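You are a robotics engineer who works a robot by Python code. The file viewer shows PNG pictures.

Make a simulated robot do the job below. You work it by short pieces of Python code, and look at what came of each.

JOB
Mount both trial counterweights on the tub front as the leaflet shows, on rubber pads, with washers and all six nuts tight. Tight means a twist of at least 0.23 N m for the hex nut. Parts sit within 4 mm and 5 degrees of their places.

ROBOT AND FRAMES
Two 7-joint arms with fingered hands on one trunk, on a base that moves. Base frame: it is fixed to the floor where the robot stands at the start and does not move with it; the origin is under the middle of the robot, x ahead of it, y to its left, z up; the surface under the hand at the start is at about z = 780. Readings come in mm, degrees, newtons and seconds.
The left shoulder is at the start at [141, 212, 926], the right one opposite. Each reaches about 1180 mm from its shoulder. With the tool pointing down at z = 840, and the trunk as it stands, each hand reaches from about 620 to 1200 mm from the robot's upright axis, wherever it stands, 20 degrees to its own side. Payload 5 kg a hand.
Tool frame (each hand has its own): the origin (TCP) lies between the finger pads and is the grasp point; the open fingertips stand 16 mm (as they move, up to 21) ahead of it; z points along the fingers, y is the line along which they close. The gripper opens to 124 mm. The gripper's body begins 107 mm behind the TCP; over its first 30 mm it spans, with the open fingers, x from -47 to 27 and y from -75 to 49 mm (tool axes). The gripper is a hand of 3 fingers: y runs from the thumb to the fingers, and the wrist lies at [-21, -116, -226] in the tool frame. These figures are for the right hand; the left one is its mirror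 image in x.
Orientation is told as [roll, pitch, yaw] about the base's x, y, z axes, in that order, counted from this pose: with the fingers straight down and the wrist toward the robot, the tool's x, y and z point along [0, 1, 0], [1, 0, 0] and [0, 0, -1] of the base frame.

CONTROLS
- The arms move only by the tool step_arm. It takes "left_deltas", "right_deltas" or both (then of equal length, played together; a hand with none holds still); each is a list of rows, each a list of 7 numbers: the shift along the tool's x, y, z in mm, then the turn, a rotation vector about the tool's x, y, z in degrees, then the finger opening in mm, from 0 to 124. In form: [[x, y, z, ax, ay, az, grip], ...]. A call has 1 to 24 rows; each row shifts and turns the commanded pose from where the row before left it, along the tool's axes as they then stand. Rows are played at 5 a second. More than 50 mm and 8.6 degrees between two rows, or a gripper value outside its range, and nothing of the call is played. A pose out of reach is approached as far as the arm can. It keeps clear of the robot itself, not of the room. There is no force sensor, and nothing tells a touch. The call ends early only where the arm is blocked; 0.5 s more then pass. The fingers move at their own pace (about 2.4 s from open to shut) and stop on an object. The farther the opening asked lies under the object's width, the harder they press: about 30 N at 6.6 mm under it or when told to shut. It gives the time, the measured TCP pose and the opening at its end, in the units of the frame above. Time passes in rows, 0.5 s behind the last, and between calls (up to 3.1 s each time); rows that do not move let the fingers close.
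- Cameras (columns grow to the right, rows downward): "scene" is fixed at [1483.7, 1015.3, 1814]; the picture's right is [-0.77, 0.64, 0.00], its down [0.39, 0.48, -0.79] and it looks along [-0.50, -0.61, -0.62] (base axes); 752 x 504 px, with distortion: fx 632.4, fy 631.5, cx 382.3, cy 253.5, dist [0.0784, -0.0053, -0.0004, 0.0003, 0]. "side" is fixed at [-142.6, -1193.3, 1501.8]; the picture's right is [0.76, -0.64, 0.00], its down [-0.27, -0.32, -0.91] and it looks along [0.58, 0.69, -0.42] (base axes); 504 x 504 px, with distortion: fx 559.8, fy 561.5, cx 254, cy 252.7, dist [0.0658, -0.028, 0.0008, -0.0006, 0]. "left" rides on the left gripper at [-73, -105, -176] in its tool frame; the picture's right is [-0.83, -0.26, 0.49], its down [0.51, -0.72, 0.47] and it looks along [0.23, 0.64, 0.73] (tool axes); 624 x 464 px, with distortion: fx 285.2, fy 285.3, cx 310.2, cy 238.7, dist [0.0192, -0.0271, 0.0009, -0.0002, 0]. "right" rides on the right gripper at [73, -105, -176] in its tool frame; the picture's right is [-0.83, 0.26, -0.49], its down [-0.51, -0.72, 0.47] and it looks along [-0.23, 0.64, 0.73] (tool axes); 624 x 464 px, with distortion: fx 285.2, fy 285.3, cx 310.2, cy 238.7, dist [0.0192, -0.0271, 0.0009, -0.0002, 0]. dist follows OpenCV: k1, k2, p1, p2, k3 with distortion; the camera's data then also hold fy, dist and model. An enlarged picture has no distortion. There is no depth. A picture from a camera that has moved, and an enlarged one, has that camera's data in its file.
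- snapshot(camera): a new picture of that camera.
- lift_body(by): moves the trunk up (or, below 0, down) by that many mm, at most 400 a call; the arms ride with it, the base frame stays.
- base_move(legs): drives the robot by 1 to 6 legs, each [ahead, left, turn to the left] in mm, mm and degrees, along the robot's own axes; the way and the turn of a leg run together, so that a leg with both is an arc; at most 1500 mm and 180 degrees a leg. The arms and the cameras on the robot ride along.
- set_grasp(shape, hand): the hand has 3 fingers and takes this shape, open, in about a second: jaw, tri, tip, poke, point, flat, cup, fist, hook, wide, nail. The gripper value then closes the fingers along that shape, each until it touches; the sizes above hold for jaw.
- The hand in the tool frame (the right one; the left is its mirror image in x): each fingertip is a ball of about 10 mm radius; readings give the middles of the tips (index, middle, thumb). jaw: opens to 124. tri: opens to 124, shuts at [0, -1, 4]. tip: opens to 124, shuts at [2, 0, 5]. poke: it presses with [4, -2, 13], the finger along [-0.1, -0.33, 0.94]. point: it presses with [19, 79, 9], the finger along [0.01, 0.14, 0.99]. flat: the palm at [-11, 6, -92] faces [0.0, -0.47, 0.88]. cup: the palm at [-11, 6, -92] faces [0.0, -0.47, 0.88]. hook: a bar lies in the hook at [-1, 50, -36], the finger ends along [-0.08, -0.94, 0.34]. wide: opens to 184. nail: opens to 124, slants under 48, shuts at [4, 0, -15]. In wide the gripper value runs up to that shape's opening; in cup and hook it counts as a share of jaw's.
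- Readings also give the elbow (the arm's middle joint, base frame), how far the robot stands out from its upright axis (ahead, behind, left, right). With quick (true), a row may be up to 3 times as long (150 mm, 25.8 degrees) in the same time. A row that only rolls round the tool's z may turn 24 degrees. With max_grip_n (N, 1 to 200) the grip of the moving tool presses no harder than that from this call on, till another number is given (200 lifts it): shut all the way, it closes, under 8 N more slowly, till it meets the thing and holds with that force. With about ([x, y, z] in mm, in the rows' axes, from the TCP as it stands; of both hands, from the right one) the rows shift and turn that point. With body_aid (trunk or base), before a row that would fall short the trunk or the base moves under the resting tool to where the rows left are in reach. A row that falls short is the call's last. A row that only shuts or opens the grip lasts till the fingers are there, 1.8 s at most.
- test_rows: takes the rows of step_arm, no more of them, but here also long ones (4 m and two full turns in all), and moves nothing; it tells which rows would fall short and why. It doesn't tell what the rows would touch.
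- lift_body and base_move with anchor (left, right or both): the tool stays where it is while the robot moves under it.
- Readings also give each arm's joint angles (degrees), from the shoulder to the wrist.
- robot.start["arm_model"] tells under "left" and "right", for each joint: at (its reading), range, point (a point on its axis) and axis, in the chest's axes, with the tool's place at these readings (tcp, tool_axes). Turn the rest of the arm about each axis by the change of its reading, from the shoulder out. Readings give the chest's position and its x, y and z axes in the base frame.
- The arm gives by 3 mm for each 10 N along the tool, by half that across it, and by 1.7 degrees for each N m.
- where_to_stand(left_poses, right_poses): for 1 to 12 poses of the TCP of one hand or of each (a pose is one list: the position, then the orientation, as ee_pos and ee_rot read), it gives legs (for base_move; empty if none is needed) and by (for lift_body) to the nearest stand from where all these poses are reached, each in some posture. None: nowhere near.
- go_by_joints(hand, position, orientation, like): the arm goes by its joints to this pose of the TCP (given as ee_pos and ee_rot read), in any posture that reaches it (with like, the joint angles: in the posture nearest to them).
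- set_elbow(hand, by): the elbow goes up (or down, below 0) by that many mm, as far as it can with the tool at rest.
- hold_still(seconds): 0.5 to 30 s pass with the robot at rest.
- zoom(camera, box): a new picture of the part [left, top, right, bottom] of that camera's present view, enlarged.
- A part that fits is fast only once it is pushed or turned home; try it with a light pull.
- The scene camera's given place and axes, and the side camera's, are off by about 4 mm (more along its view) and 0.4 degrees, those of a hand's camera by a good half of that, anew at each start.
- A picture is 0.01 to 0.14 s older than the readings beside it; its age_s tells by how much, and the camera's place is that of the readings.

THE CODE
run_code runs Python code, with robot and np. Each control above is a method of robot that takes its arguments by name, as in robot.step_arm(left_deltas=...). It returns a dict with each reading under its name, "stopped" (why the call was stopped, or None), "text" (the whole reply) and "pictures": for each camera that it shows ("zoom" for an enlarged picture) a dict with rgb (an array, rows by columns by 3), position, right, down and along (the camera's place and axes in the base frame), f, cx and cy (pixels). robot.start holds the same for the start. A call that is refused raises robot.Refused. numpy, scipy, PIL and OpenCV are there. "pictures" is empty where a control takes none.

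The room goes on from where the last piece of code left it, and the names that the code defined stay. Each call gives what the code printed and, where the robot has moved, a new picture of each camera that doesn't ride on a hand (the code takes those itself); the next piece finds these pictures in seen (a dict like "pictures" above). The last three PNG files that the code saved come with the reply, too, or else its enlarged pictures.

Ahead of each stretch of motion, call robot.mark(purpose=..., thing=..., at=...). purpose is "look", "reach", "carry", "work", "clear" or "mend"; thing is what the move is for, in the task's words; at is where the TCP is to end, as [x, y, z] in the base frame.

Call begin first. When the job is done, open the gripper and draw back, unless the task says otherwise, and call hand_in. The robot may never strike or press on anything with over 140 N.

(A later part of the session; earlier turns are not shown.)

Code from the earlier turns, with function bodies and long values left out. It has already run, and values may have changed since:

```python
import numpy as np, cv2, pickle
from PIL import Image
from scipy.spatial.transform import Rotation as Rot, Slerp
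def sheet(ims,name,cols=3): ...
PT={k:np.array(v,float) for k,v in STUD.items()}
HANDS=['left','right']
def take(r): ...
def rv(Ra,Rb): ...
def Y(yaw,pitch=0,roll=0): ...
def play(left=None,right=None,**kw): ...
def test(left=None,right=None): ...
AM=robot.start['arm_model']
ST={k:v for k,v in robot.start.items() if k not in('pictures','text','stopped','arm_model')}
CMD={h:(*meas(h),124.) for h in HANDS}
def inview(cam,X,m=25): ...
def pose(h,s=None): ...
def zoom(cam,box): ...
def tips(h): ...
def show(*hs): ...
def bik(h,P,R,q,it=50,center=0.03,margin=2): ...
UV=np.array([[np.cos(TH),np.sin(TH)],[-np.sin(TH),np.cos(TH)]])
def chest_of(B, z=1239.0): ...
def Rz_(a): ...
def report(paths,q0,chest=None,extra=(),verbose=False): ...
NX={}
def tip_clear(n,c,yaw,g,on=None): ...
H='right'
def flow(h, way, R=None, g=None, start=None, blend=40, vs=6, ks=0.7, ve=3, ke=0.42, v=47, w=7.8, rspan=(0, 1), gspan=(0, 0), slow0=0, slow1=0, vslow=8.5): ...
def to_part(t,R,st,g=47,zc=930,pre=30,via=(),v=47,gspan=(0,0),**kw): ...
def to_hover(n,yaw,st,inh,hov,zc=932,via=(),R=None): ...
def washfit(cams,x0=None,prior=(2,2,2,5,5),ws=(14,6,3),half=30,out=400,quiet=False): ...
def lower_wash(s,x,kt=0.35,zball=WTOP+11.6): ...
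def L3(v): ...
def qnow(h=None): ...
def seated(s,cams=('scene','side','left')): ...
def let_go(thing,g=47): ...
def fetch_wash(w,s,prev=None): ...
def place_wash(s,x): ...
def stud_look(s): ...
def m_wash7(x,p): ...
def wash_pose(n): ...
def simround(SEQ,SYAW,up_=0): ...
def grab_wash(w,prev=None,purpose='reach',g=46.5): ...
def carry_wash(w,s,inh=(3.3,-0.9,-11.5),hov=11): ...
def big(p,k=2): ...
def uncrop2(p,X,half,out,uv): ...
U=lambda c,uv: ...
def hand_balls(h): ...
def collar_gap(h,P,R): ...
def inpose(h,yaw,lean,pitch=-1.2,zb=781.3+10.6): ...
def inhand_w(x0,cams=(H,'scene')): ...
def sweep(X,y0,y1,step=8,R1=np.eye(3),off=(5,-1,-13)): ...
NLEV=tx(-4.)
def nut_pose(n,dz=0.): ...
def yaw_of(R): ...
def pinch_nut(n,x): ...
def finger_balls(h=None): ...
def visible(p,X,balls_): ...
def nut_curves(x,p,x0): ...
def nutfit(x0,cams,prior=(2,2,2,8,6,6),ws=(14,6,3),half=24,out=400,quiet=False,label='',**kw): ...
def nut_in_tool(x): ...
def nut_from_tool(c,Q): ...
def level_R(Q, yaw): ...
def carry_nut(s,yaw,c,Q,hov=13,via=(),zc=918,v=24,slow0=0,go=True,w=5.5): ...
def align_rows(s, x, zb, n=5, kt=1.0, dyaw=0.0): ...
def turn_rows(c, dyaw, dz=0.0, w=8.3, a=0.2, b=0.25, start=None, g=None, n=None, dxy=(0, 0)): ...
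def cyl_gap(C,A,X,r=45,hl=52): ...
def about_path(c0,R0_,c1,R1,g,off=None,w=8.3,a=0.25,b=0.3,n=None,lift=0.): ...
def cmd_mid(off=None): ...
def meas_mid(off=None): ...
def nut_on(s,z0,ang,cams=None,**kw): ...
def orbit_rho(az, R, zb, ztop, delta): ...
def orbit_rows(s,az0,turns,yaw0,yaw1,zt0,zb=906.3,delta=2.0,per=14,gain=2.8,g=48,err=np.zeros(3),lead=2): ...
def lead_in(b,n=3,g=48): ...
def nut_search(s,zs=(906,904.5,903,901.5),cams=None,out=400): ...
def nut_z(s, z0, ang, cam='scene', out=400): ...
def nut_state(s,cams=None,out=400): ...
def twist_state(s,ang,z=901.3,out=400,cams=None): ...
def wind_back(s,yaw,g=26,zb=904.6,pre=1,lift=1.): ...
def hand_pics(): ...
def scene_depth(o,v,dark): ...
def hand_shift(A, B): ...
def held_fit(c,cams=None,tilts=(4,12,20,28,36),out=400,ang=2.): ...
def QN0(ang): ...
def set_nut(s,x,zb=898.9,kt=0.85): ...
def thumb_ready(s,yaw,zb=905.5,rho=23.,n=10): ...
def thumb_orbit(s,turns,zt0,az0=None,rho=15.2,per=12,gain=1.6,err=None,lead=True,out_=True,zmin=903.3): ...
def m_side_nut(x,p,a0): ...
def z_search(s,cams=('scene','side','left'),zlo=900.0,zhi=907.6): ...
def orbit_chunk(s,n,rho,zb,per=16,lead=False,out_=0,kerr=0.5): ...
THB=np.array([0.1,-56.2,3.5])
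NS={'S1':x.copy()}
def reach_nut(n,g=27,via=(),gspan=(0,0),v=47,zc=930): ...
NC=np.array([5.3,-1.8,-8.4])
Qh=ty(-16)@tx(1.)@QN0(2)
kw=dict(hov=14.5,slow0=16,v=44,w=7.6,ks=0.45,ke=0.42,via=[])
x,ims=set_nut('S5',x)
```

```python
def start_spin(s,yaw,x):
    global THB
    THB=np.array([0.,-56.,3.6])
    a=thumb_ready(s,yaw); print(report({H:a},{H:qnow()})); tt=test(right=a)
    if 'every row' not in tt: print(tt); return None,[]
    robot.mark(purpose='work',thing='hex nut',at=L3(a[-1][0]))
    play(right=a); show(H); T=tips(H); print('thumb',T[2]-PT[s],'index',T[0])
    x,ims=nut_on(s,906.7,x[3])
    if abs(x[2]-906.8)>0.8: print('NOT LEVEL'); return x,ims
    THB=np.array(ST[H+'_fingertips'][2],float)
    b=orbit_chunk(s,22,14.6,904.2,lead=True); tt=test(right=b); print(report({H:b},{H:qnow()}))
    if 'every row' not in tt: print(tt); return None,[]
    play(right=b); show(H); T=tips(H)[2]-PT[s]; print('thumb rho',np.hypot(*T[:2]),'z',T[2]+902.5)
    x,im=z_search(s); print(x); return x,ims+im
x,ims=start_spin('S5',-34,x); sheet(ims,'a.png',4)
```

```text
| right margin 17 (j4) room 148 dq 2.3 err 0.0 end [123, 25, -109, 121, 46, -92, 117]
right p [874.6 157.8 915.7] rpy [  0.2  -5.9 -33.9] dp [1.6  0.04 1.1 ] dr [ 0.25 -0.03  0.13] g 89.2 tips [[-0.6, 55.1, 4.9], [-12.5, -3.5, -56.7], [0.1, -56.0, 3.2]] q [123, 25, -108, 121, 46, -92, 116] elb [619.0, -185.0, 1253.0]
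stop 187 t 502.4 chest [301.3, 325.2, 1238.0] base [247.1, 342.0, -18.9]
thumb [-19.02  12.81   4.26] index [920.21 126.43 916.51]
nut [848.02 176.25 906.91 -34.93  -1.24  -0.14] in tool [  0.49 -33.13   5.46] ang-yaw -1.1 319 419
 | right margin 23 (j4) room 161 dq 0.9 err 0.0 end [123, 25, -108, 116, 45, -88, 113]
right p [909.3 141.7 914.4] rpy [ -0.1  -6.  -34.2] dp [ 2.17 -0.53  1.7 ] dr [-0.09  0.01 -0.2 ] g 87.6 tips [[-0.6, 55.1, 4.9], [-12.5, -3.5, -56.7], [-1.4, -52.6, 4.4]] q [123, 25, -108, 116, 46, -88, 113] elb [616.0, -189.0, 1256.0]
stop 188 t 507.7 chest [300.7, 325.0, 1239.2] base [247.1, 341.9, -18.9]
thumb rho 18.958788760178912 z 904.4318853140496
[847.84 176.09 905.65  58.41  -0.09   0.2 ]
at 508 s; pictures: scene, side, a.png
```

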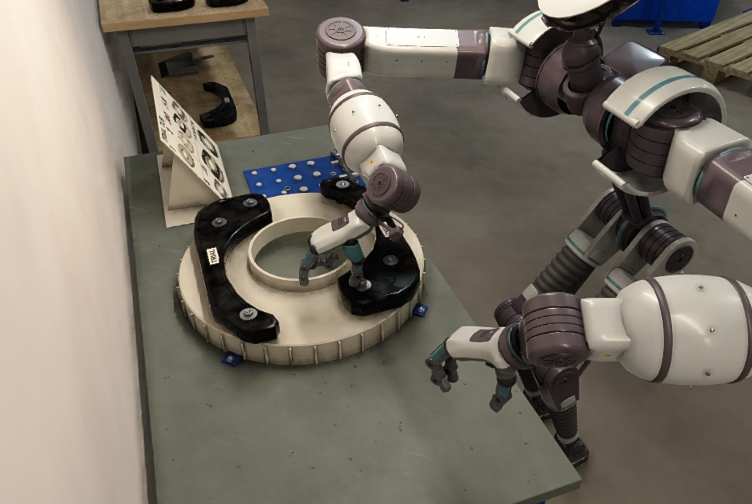

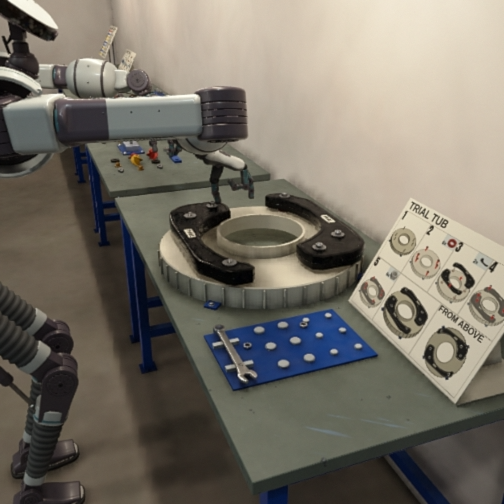

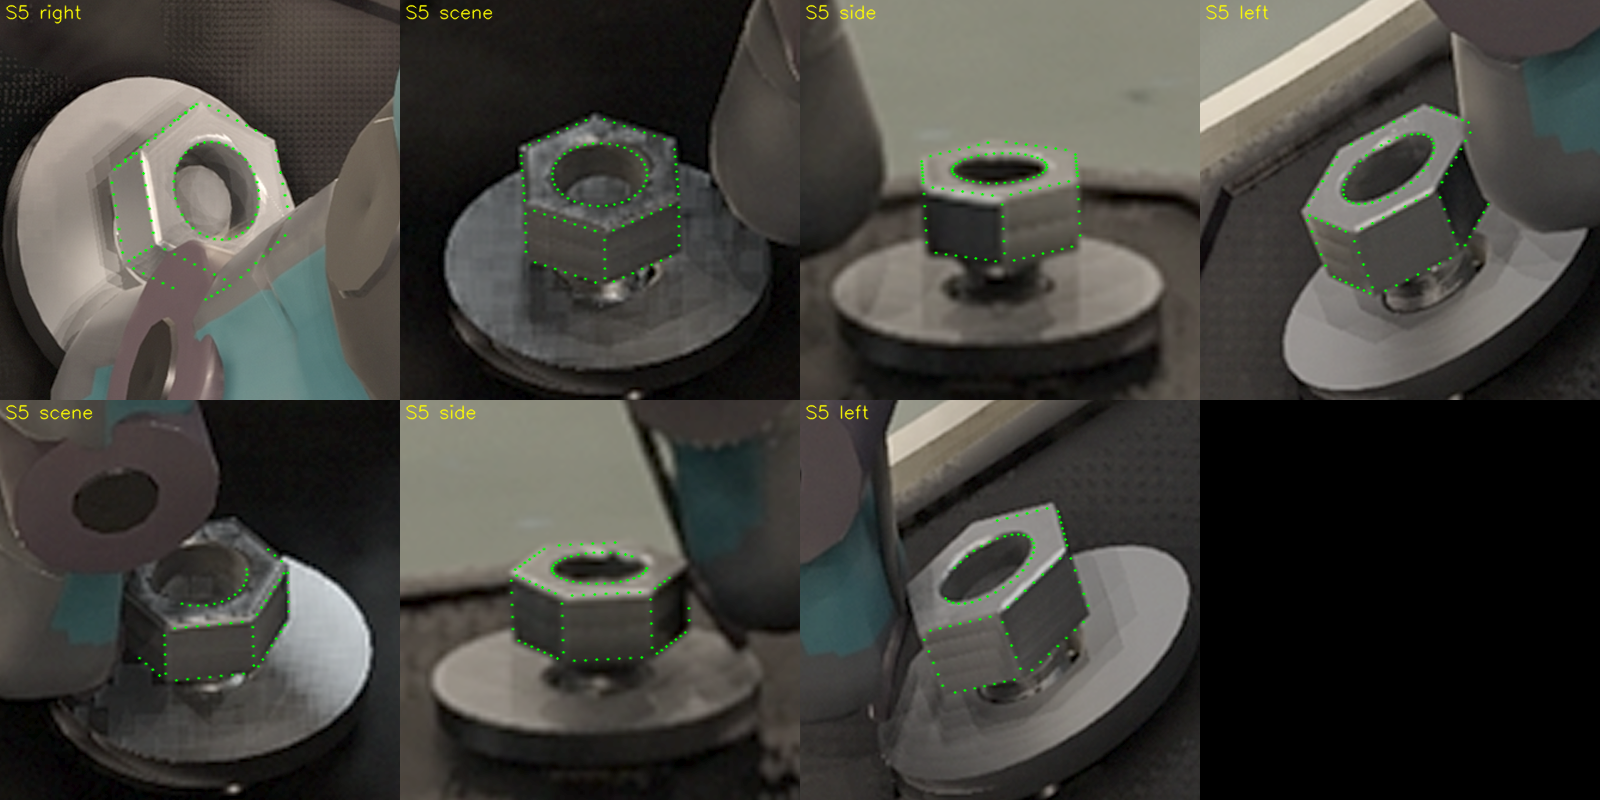

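```python
def spin(s,z,maxc=4,cams=('scene','side','left')):
    allims=[]
    for i in range(maxc):
        b=orbit_chunk(s,24,13.3 if z>903.5 else 12.8,903.8 if z>903.5 else 903.3); r=play(right=b); print('dp',pose(H)[0]-CMD[H][0])
        T=tips(H)[2]-PT[s]; print('thumb rho',np.hypot(*T[:2]),'z',T[2]+902.5)
        x,ims=z_search(s,cams); print(x); allims+=ims
        if x[2]<902.0 or z-x[2]<0.5 or r.get('stopped'): break
        z=x[2]
    return x,allims
x,ims=spin('S5',x[2]); sheet(ims,'a.png',3)
```

```text
dp [-0.16  0.17  0.81]
thumb rho 17.997858818813377 z 904.0136476038747
[847.77 176.03 904.27  31.71  -1.24  -0.45]
dp [ 1.92 -0.2   1.69]
thumb rho 18.568384869419834 z 904.2622626468433
[847.43 175.79 902.67  38.91  -0.09  -0.31]
dp [-0.33  0.63  1.36]
thumb rho 16.655124902324648 z 903.8395382729303
[847.09 175.83 900.95  -0.41  -1.57  -0.44]
at 524 s; pictures: scene, side, a.png
```

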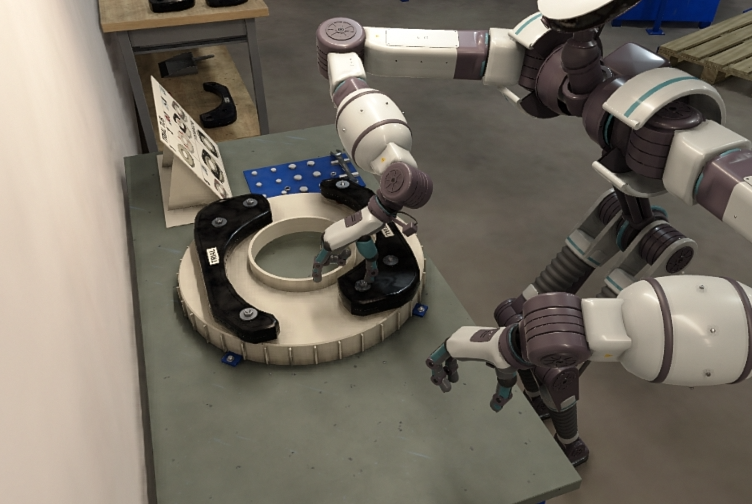

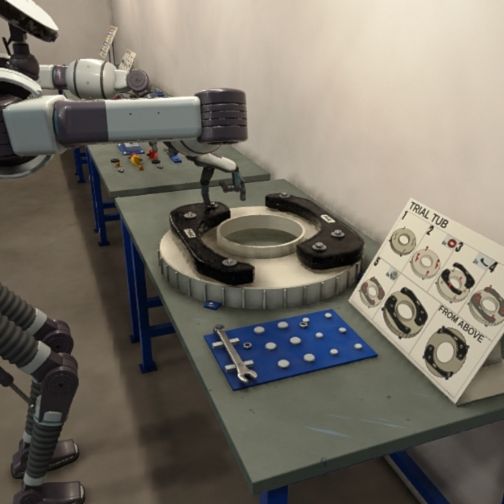

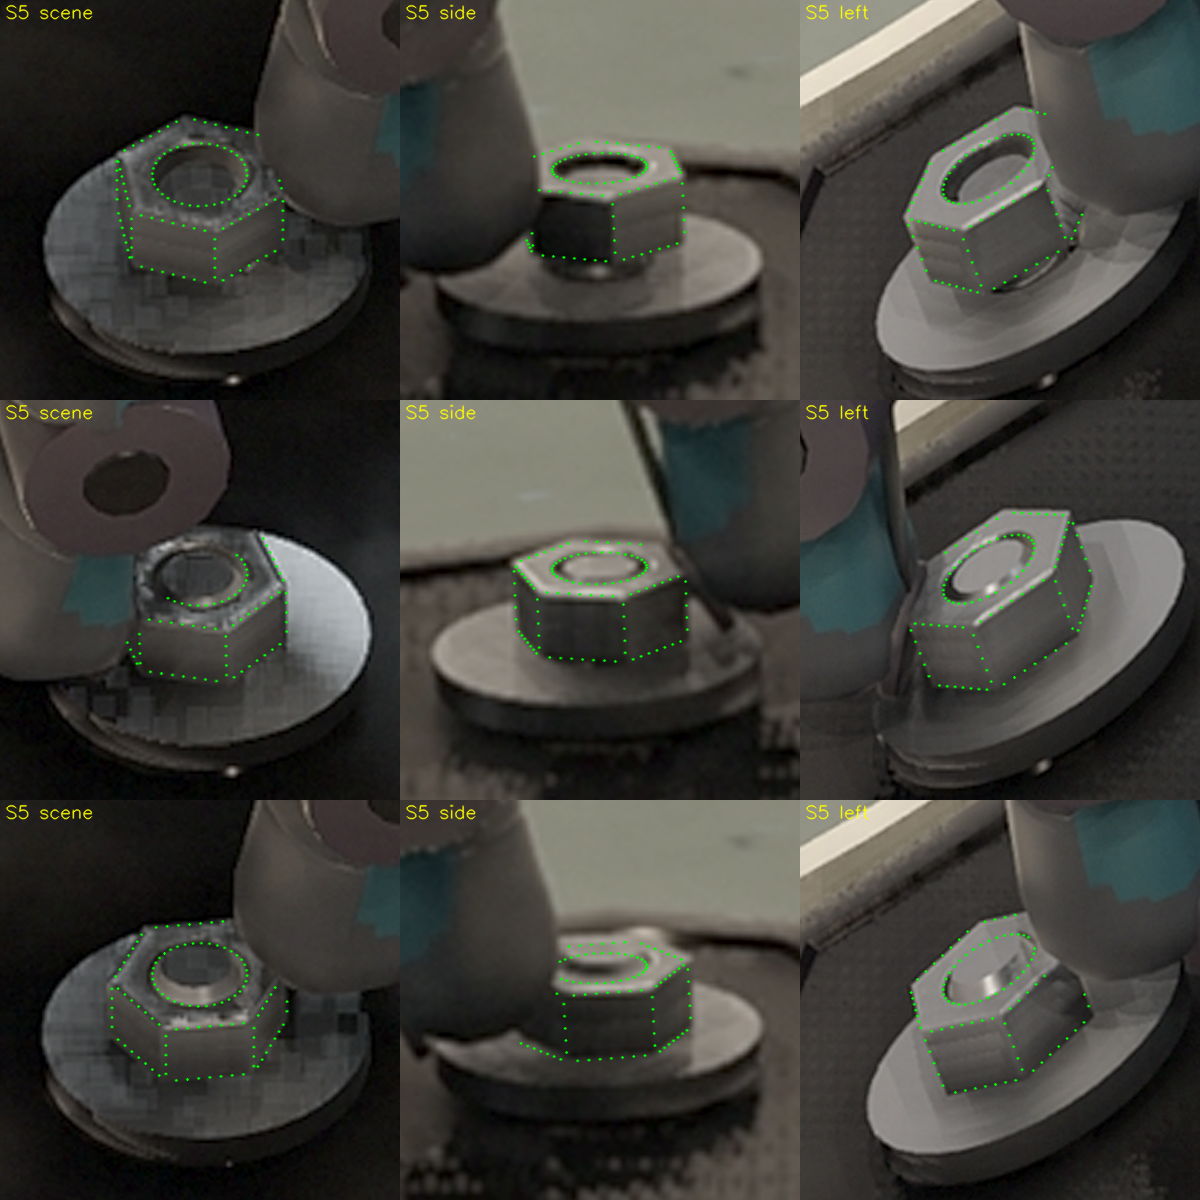

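```python
b=orbit_chunk('S5',9,12.8,903.2,out_=1); play(right=b); show(H)
x,ims=z_search('S5'); print(x); NS['S5']=x.copy()
x3,_,im2=nutfit(NX['n3'],['side','scene'],prior=(2,2,.05,8,.2,.2)); sheet(ims+im2,'a.png',5)
t,R=nut_pose('n3',2.5); a=to_part(t,R,CMD[H],g=27,gspan=(0.04,0.3),zc=938); print(len(a),report({H:a},{H:qnow()}))
print(np.round([q[0][2] for q in a]))
for yaw in (-36,-45,-55,-68):
    Rr=level_R(Qh,yaw); tt=PT['S4']+[0,0,14]-Rr@NC
    cc=flow(H,[[t[0],t[1],918],[800,-80,918],tt+[0,0,10],tt],Rr,start=a[-1],rspan=(0.12,0.93))
    print(yaw,report({H:a+cc},{H:qnow()}))
```

```text
right p [905.6 127.1 913.3] rpy [ -0.1  -5.8 -34. ] dp [ 0.78 -0.23  1.63] dr [ 0.02  0.2  -0.05] g 91.9 tips [[-0.6, 55.1, 4.9], [-12.5, -3.5, -56.7], [-3.4, -58.6, 2.4]] q [122, 27, -108, 116, 45, -88, 112] elb [604.0, -199.0, 1254.0]
stop 192 t 526.3 chest [300.1, 324.6, 1241.8] base [247.1, 342.0, -18.9]
[847.17 175.51 901.14  31.35  -1.69  -0.44]
nut [ 681.6  -403.97  795.37   19.14    0.03   -0.24] in tool [-565.23   99.14  129.62] ang-yaw -6.8 193 228
21  | right margin 16 (j4) room 89 dq 5.6 err 0.0 end [121, 82, -124, 108, 33, -45, 83]
[920. 934. 937. 936. 935. 934. 932. 931. 930. 929. 928. 926. 925. 920. 896. 856. 828. 809. 798. 790. 785.]
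-36  | right margin 3 (j4) room 44 dq 14.3 err 6.2 end [61, 32, -52, 141, 15, -109, 86]
-45  | right margin 3 (j4) room 89 dq 8.9 err 3.3 end [86, 38, -79, 141, 25, -109, 117]
-55  | right margin 3 (j4) room 89 dq 7.2 err 0.0 end [117, 33, -108, 140, 41, -103, 150]
-68  | right margin 3 (j6) room 89 dq 8.0 err 0.0 end [115, 28, -106, 137, 49, -111, 162]
at 526 s; pictures: scene, side, a.png
```

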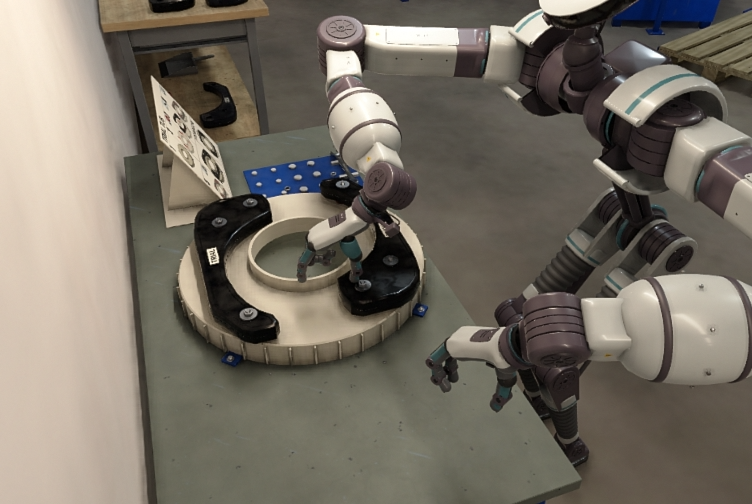

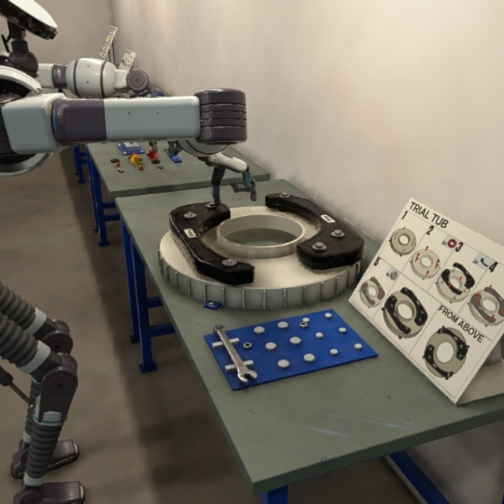

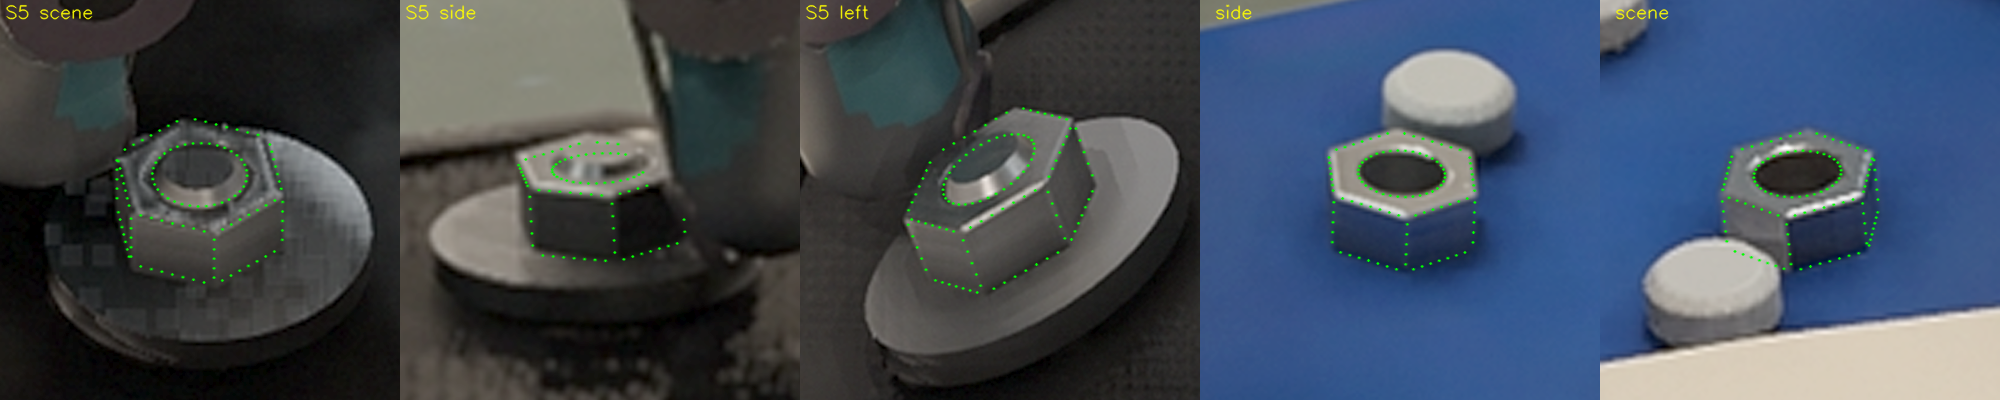

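```python
s=open('lib7.py').read(); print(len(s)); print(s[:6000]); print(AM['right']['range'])
p=zoom('side',[345,255,450,360]); Image.fromarray(np.asarray(p['rgb']).astype(np.uint8)).resize((1008,1008),Image.BICUBIC).save('a.png')
p=zoom('side',[195,315,279,399]); Image.fromarray(np.asarray(p['rgb']).astype(np.uint8)).resize((1008,1008),Image.BICUBIC).save('b.png')
```

```text
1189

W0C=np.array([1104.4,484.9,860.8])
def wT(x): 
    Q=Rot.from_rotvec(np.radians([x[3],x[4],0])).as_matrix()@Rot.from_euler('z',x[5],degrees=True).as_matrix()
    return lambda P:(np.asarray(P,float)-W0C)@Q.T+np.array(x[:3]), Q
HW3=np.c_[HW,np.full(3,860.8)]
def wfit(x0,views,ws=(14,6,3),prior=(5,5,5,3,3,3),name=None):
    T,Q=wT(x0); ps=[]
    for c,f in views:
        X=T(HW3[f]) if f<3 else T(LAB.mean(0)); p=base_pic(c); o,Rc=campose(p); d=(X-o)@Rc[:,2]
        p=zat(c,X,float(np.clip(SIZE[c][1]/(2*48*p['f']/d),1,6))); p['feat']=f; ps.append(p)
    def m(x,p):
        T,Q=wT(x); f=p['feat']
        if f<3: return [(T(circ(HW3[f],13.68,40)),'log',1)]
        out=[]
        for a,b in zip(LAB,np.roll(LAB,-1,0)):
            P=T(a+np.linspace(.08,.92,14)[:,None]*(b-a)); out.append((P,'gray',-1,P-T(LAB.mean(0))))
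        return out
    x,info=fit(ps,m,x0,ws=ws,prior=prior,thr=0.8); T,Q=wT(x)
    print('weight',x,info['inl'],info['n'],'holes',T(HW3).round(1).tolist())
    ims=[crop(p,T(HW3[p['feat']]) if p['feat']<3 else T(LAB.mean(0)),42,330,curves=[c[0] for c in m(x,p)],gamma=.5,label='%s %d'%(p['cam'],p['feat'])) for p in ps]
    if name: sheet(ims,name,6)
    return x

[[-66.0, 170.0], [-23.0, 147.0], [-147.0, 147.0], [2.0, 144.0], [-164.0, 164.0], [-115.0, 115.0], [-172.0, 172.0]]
at 526 s; pictures: a.png, b.png
```

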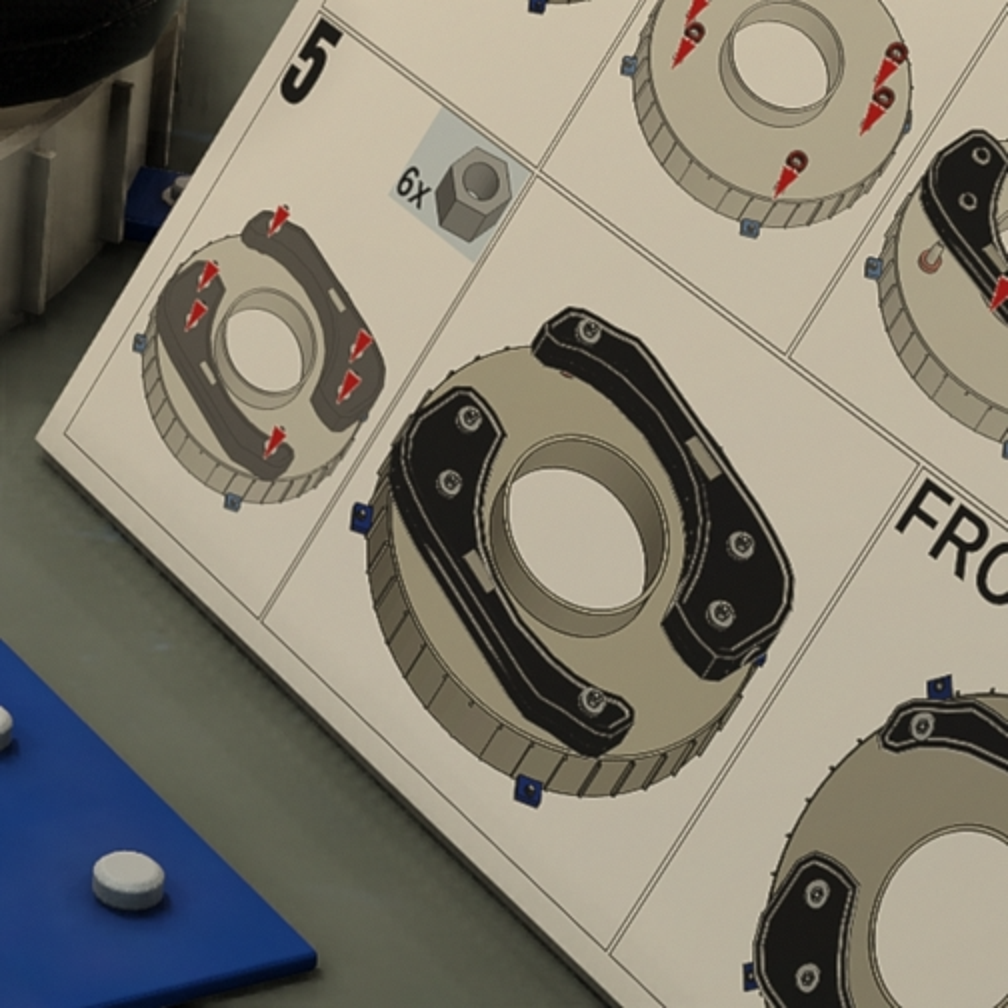

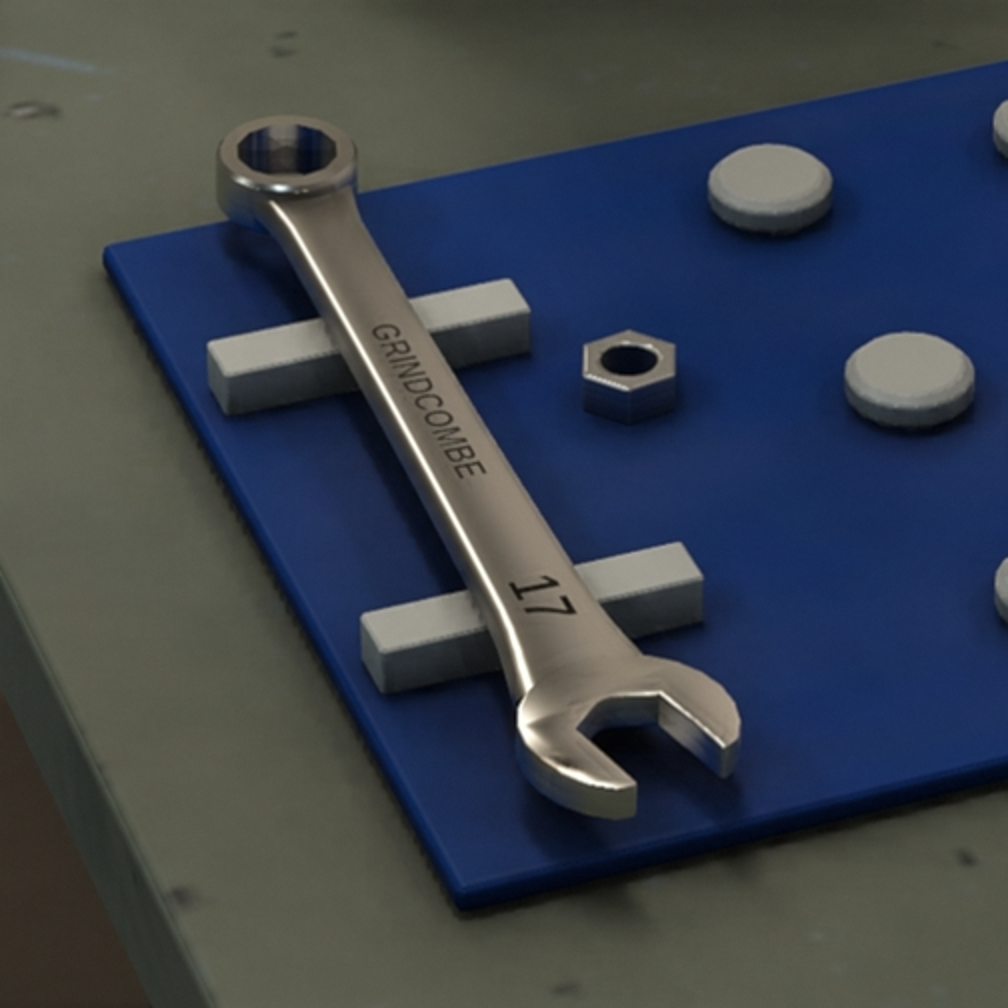

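```python
s=open('lib8.py').read(); print(len(s)); print(s[:5500])
PSIDE=p
q=zoom('scene',[318,140,378,180]); PSC=q; Image.fromarray(np.asarray(q['rgb']).astype(np.uint8)).resize((1504,1004),Image.BICUBIC).save('a.png')
```

```text
3124

at 526 s; pictures: a.png
```

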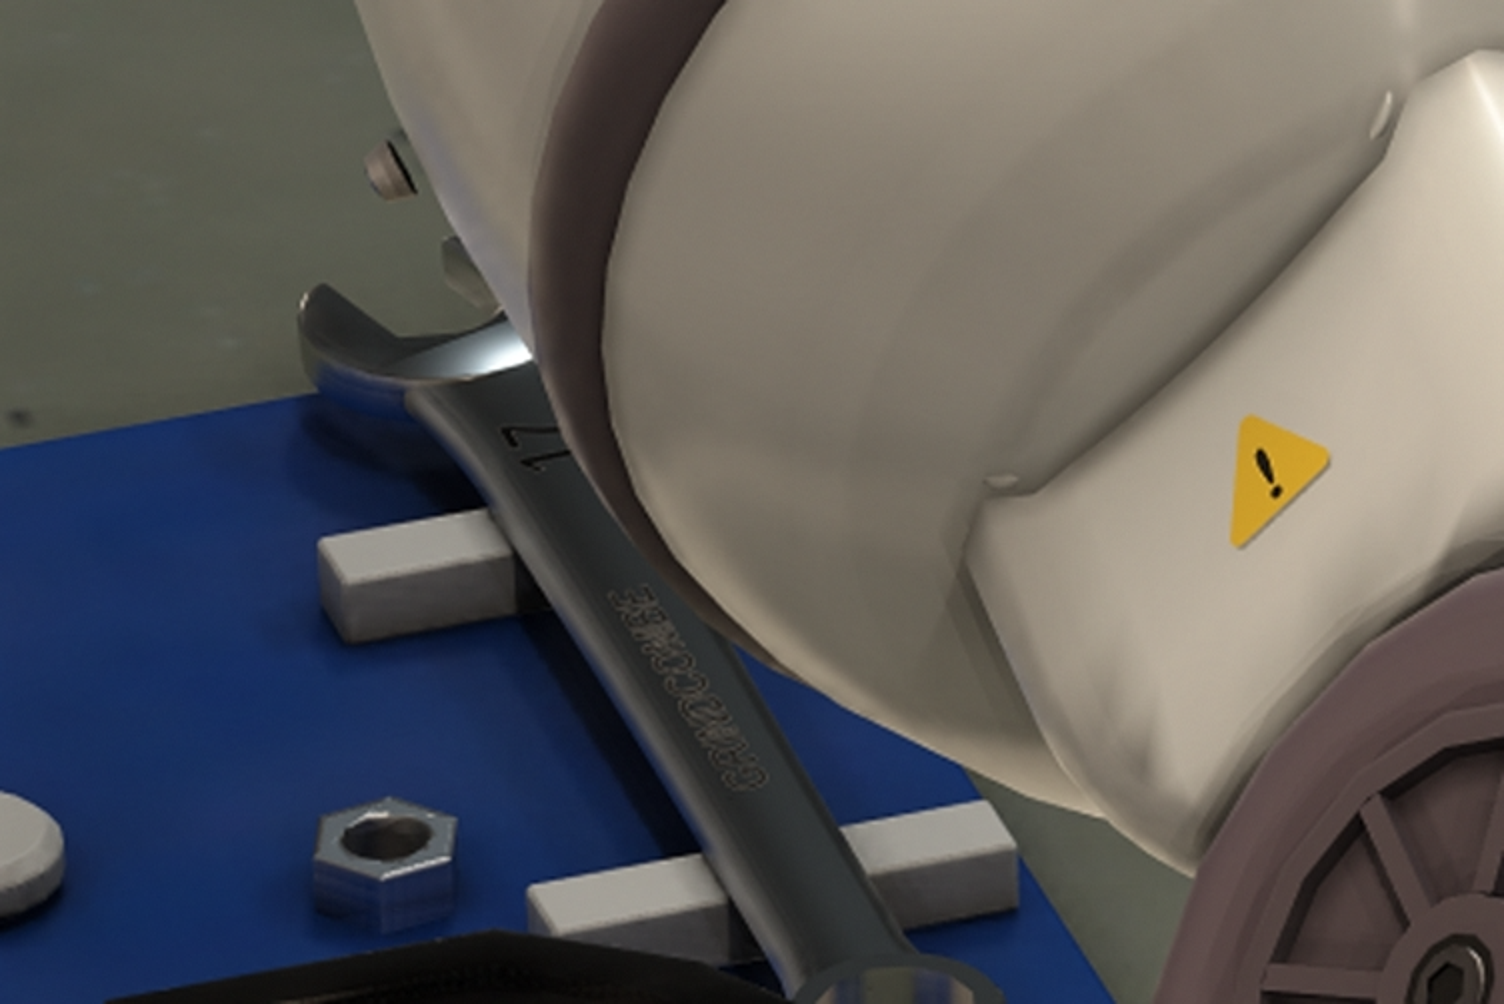

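```python
B0=np.r_[np.array(ST['robot x, y, heading'][:2])@UV.T,ST['robot x, y, heading'][2]]; print(B0)
def hd(a): return np.array([np.cos(np.radians(a)),np.sin(np.radians(a)),0.])
def margins(B,P,R):
    ch=[c[0] for c in chest_of(B)]; rg=np.array(AM[H]['range']); N=len(P)
    Pl=(P-ch[0])@ch[1]; Rl=ch[1].T@R; out=None
    q0=np.tile([118.,35,-108,105,45,-80,100],(N,1)); yaw=np.degrees(np.arctan2(R[:,1,1],R[:,0,1])); q0[:,6]=np.clip(65-yaw,-160,160)
    q,e,C,m=bik(H,Pl,Rl,q0,it=40,center=0.0); return q,e,m.min(1),m.argmin(1)+1
psis=np.arange(-110,61,15)
for dB in ([0,0,0],[-80,0,0],[-80,-60,0],[-130,-40,0],[-60,-120,0]):
    B=B0+dB; print('base',dB); print('psi  ',' '.join('%6d'%p for p in psis))
    for s in ['S1','S2','S3','S4','S5','S6']:
        P=np.array([PT[s]+100*hd(p+90) for p in psis]); R=np.array([Y(p) for p in psis]); q,e,m,j=margins(B,P,R)
        print(s,'  ',' '.join('%3d j%d'%(a,b) if c<1 else '   -- ' for a,b,c in zip(m,j,e)))
    P=np.array([[487,-378,803.],[525.7,-384.6,783],[681.5,-404,783],[*PT['S4'][:2],898],[*PT['S4'][:2],898],[*PT['S6'][:2],898]]); R=np.array([Y(-19.4),Y(-103)@NLEV,Y(-44)@NLEV,level_R(Qh,-36),level_R(Qh,-50),level_R(Qh,-65)]); q,e,m,j=margins(B,P,R); print(np.c_[q.round(),e.round(1)])
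```

```text
[118.06 405.07 -18.9 ]
base [0, 0, 0]
psi     -110    -95    -80    -65    -50    -35    -20     -5     10     25     40     55
S1       --     --   10 j2  17 j2  23 j2  28 j2  33 j2  37 j2  42 j2  46 j2  49 j2  51 j2
S2     23 j6  29 j6  34 j6  37 j3  39 j3  40 j3  42 j3  44 j3  44 j3  46 j3  50 j3  45 j5
S3     20 j6  26 j6  31 j6  35 j3  36 j3  38 j3  38 j4  36 j4  36 j4  38 j4  42 j4  45 j5
S4       --    2 j6   4 j6   6 j6   9 j6  14 j6  13 j4   8 j4   5 j4   2 j4   2 j4   3 j4
S5      2 j6   5 j6   8 j6  11 j6  15 j6  20 j6  26 j6  23 j4  19 j4  17 j4  16 j4  17 j4
S6     10 j6  14 j6  18 j4  13 j4   8 j4   4 j4   2 j4    --    2 j4   4 j4   8 j4  12 j4
[[ 108.   108.  -110.   119.    60.   -28.    26.     0. ]
 [ 123.    85.  -127.   120.    39.   -88.   132.     0. ]
 [ 119.    82.  -121.   108.    32.   -46.    83.     0. ]
 [ 113.    40.  -107.   141.    32.   -90.   129.     0. ]
 [ 115.    34.  -108.   140.    38.  -100.   144.     0. ]
 [ 124.    87.  -118.   142.    31.   -76.   119.     0.9]]
base [-80, 0, 0]
psi     -110    -95    -80    -65    -50    -35    -20     -5     10     25     40     55
S1       --     --     --     --   11 j2  20 j2  26 j2  32 j2  37 j2  40 j2  43 j2  44 j2
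S2       --     --   30 j4  38 j3  40 j3  42 j3  43 j3  45 j3  46 j3  50 j3  51 j5  43 j5
S3     25 j6  31 j6  34 j3  36 j3  38 j3  39 j3  41 j3  42 j3  42 j3  45 j3  49 j3  42 j5
S4      2 j6   6 j6   9 j6  12 j6  16 j6  21 j6  22 j4  17 j4  14 j4  12 j4  12 j4  13 j4
S5      4 j6   9 j6  13 j6  17 j6  21 j6  26 j6  33 j6  34 j4  30 j4  27 j4  27 j4  28 j4
S6     13 j6  18 j6  22 j6  24 j4  19 j4  15 j4  12 j4  11 j4  12 j4  14 j4  17 j4  22 j4
[[ 115.   99. -114.  112.   63.  -31.   27.    0.]
 [ 122.   76. -125.  111.   45.  -86.  131.    0.]
 [ 118.   74. -119.   98.   38.  -43.   81.    0.]
 [ 115.   41. -105.  132.   35.  -82.  122.    0.]
 [ 116.   36. -106.  131.   39.  -92.  137.    0.]
 [ 125.   79. -116.  132.   35.  -73.  118.    0.]]
base [-80, -60, 0]
psi     -110    -95    -80    -65    -50    -35    -20     -5     10     25     40     55
S1       --     --     --     --     --   11 j2  19 j2  25 j2  30 j2  34 j2  37 j2  38 j2
S2       --     --   26 j4  38 j2  41 j3  42 j3  44 j3  46 j3  47 j3  50 j3  54 j3  46 j5
S3     22 j6  28 j6  34 j6  36 j3  38 j3  40 j3  42 j3  43 j3  44 j3  46 j3  49 j3  46 j5
S4      2 j6   5 j6   7 j6  10 j6  14 j6  19 j6  25 j6  22 j4  18 j4  16 j4  15 j4  16 j4
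S5      3 j6   8 j6  12 j6  16 j6  21 j6  26 j6  31 j6  37 j2  35 j4  32 j4  31 j4  31 j4
S6     11 j6  16 j6  19 j6  24 j6  19 j4  15 j4  12 j4  10 j4   9 j4  11 j4  14 j4  18 j4
[[ 117.   97. -116.  118.   51.  -34.   41.    0.]
 [ 122.   72. -125.  114.   47.  -90.  137.    0.]
 [ 118.   71. -119.  102.   35.  -49.   87.    0.]
 [ 114.   33. -104.  128.   37.  -85.  125.    0.]
 [ 116.   28. -105.  127.   41.  -95.  139.    0.]
 [ 123.   71. -115.  134.   35.  -79.  126.    0.]]
base [-130, -40, 0]
psi     -110    -95    -80    -65    -50    -35    -20     -5     10     25     40     55
S1       --     --     --     --     --     --   14 j2  22 j2  27 j2  31 j2  34 j2  34 j2
S2       --     --     --   15 j4  38 j2  44 j3  45 j3  47 j3  48 j3  52 j3  51 j5  44 j5
S3       --   32 j4  36 j3  37 j3  39 j3  41 j3  42 j3  44 j3  44 j3  48 j3  51 j3  43 j5
S4      3 j6   8 j6  11 j6  14 j6  19 j6  24 j6  30 j6  27 j4  23 j4  21 j4  20 j4  22 j4
S5      6 j6  11 j6  16 j6  20 j6  25 j6  30 j2  34 j2  38 j2  40 j4  37 j4  37 j4  38 j4
S6     13 j6  19 j6  23 j6  28 j6  27 j4  22 j4  19 j4  17 j4  17 j4  18 j4  22 j4  26 j4
[[ 118.   92. -116.  111.   57.  -33.   37.    0.]
 [ 122.   68. -124.  106.   49.  -87.  134.    0.]
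 [ 117.   66. -118.   93.   40.  -45.   82.    0.]
 [ 115.   35. -103.  123.   38.  -80.  120.    0.]
 [ 117.   30. -105.  122.   41.  -90.  134.    0.]
 [ 124.   70. -114.  127.   38.  -74.  122.    0.]]
base [-60, -120, 0]
psi     -110    -95    -80    -65    -50    -35    -20     -5     10     25     40     55
S1       --     --     --     --     --    2 j2  12 j2  19 j2  24 j2  29 j2  32 j2  33 j2
S2       --     --   29 j2  35 j2  41 j3  43 j3  45 j3  47 j3  48 j3  50 j3  54 j3  51 j5
S3     19 j6  25 j6  30 j6  35 j6  39 j3  41 j3  43 j3  45 j4  43 j4  44 j4  47 j4  51 j5
S4      2 j6   3 j6   5 j6   8 j6  12 j6  17 j6  22 j6  26 j4  21 j4  18 j4  17 j4  17 j4
S5      2 j6   7 j6  10 j6  14 j6  19 j2  22 j2  25 j2  29 j2  34 j2  34 j4  33 j4  33 j4
S6      8 j6  12 j6  16 j6  20 j6  18 j4  13 j4   9 j4   6 j4   6 j4   6 j4   9 j4  13 j4
[[ 116.   97. -117.  126.   41.  -39.   53.    0.]
 [ 120.   68. -125.  120.   48.  -95.  145.    0.]
 [ 117.   69. -118.  109.   32.  -55.   93.    0.]
 [ 113.   24. -103.  126.   38.  -90.  129.    0.]
 [ 114.   19. -104.  124.   43.  -99.  143.    0.]
 [ 122.   64. -115.  138.   36.  -86.  133.    0.]]
at 526 s; pictures: none, as the robot has not moved
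```

```python
p,R,g=CMD[H]
robot.mark(purpose='clear',thing='hex nut',at=L3(p+[3,-12,26]))
play(right=[(p+[0.5,-1,7],R,90),(p+[1.5,-5,18],R,80),(p+[3,-12,26],R,60)]); show()
e0={h:(pose(h)[0]-CMD[h][0],rv(CMD[h][1],pose(h)[1])) for h in HANDS}
b0=np.array(ST['robot x, y, heading']); t,R=nut_pose('n3',0)
robot.mark(purpose='reach',thing='hex nut',at=L3(t))
r=take(robot.base_move(legs=[[-110,0,0]])); b1=np.array(ST['robot x, y, heading']); print(b0,b1)
Q=Rz_(b1[2]-b0[2])
for h in HANDS:
    p,R,g=CMD[h]; CMD[h]=(np.r_[b1[:2],0]+Q@(p-np.r_[b0[:2],0]),Q@R,g)
show(); print(e0)
```

```text
left p [927.4 579.1 974.6] rpy [  0.    0.  -75.2] dp [-2.59 -0.93 -0.4 ] dr [ 0.04  0.01 -0.17] g 65.7 tips [[-8.7, 42.2, 4.9], [15.5, 41.5, 4.9], [-0.1, -43.8, 2.9]] q [114, 91, -90, 114, 112, -57, -41] elb [566.0, 962.0, 1228.0]
right p [909.1 114.6 938.5] rpy [ -0.1  -5.9 -34. ] dp [ 1.23 -0.74  0.77] dr [-0.01  0.09  0.04] g 65.8 tips [[-0.5, 42.8, 2.4], [-13.0, -4.1, -57.0], [0.9, -42.5, -0.3]] q [125, 28, -108, 117, 47, -88, 110] elb [597.0, -213.0, 1269.0]
stop 193 t 527.4 chest [300.6, 323.7, 1237.9] base [247.1, 341.9, -18.9]
[247.1 341.9 -18.9] [142.8 379.3 -18.7]
left p [825.  615.3 974.3] rpy [ -0.    0.1 -75.2] dp [ 0.18 -4.44 -0.71] dr [ 0.04  0.04 -0.36] g 65.7 tips [[-8.7, 42.2, 4.9], [15.5, 41.5, 4.9], [-0.1, -43.8, 2.9]] q [114, 91, -90, 114, 112, -57, -41] elb [459.0, 1000.0, 1228.0]
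right p [806.4 150.8 937.7] rpy [ -0.1  -6.  -33.9] dp [ 2.08 -4.22  0.04] dr [-0.08  0.1  -0.15] g 60.0 tips [[1.5, 39.6, -4.9], [-12.7, -4.6, -56.0], [0.5, -41.1, -5.9]] q [125, 28, -108, 117, 47, -88, 110] elb [494.0, -176.0, 1270.0]
stop 194 t 529.2 chest [198.3, 360.1, 1238.1] base [142.8, 379.3, -18.7]
{'left': (array([-2.59, -0.93, -0.4 ]), array([ 0.04,  0.01, -0.17])), 'right': (array([ 1.23, -0.74,  0.77]), array([-0.01,  0.09,  0.04]))}
at 529 s; pictures: scene, side
```

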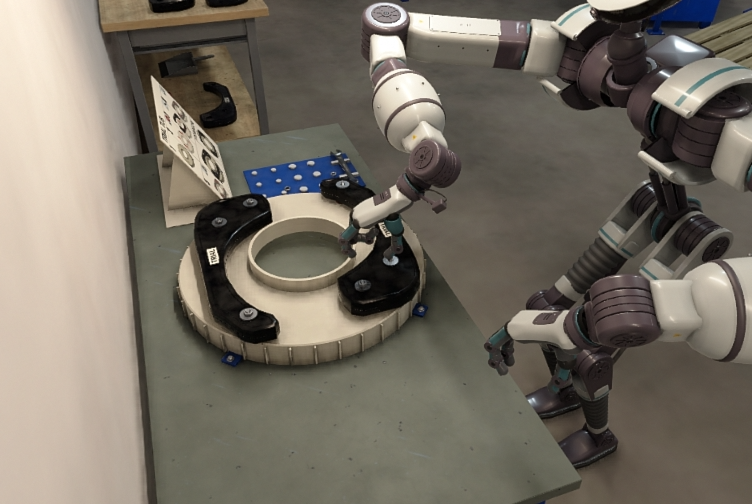

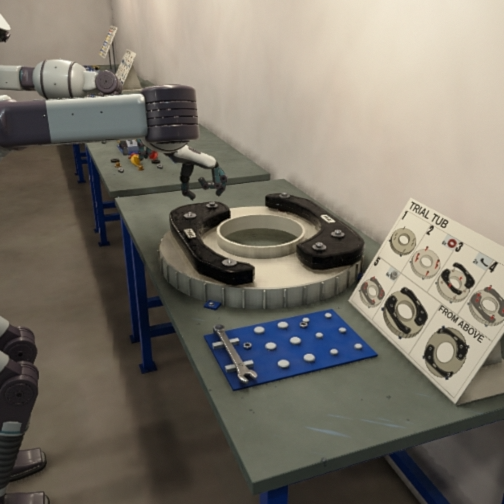

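```python
for h in HANDS:
    P,R=pose(h); CMD[h]=(P-e0[h][0],Rot.from_rotvec(-np.radians(e0[h][1])).as_matrix()@R,CMD[h][2])
ims=[]
for s in ['S1','S2','S3','S4','S5','S6']:
    for c in ['left','right']:
        print(s,c,inview(c,PT[s],0),end='; ')
print()
for c in ['left','scene','side']:
    x,inh,im=nutfit(NS['S5'],[c],prior=(2,2,.02,5,.1,.1),ws=(10,6,4,3),half=22,label='S5'); ims+=im
    x,inh,im=nutfit(NS['S1'],[c],prior=(2,2,.02,5,.1,.1),ws=(10,6,4,3),half=22,label='S1'); ims+=im
sheet(ims,'a.png',3)
SPC=zoom('scene',[314,142,374,182]); Image.fromarray(np.asarray(SPC['rgb']).astype(np.uint8)).resize((1504,1004),Image.BICUBIC).save('b.png')
```

```text
S1 left True; S1 right True; S2 left True; S2 right True; S3 left True; S3 right True; S4 left True; S4 right True; S5 left True; S5 right True; S6 left False; S6 right True; 
nut [847.56 176.4  901.14  33.53  -1.7   -0.43] in tool [44.3  15.94 38.36] ang-yaw 7.5 110 118
nut [1087.42   97.82  900.98   56.14   -0.57   -0.97] in tool [113.07 257.48  63.59] ang-yaw -29.9 110 125
nut [847.11 175.89 901.14  28.74  -1.69  -0.43] in tool [43.62 15.85 38.35] ang-yaw 2.7 84 122
nut [1087.99   96.68  900.98   55.46   -0.53   -0.95] in tool [112.45 258.59  63.71] ang-yaw 29.4 84 122
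nut [847.58 175.6  901.14  29.78  -1.68  -0.44] in tool [43.65 16.4  38.41] ang-yaw 3.7 76 113
nut [1087.98   96.97  900.98   53.84   -0.53   -0.96] in tool [112.68 258.42  63.69] ang-yaw 27.8 80 125
at 529 s; pictures: a.png, b.png
```

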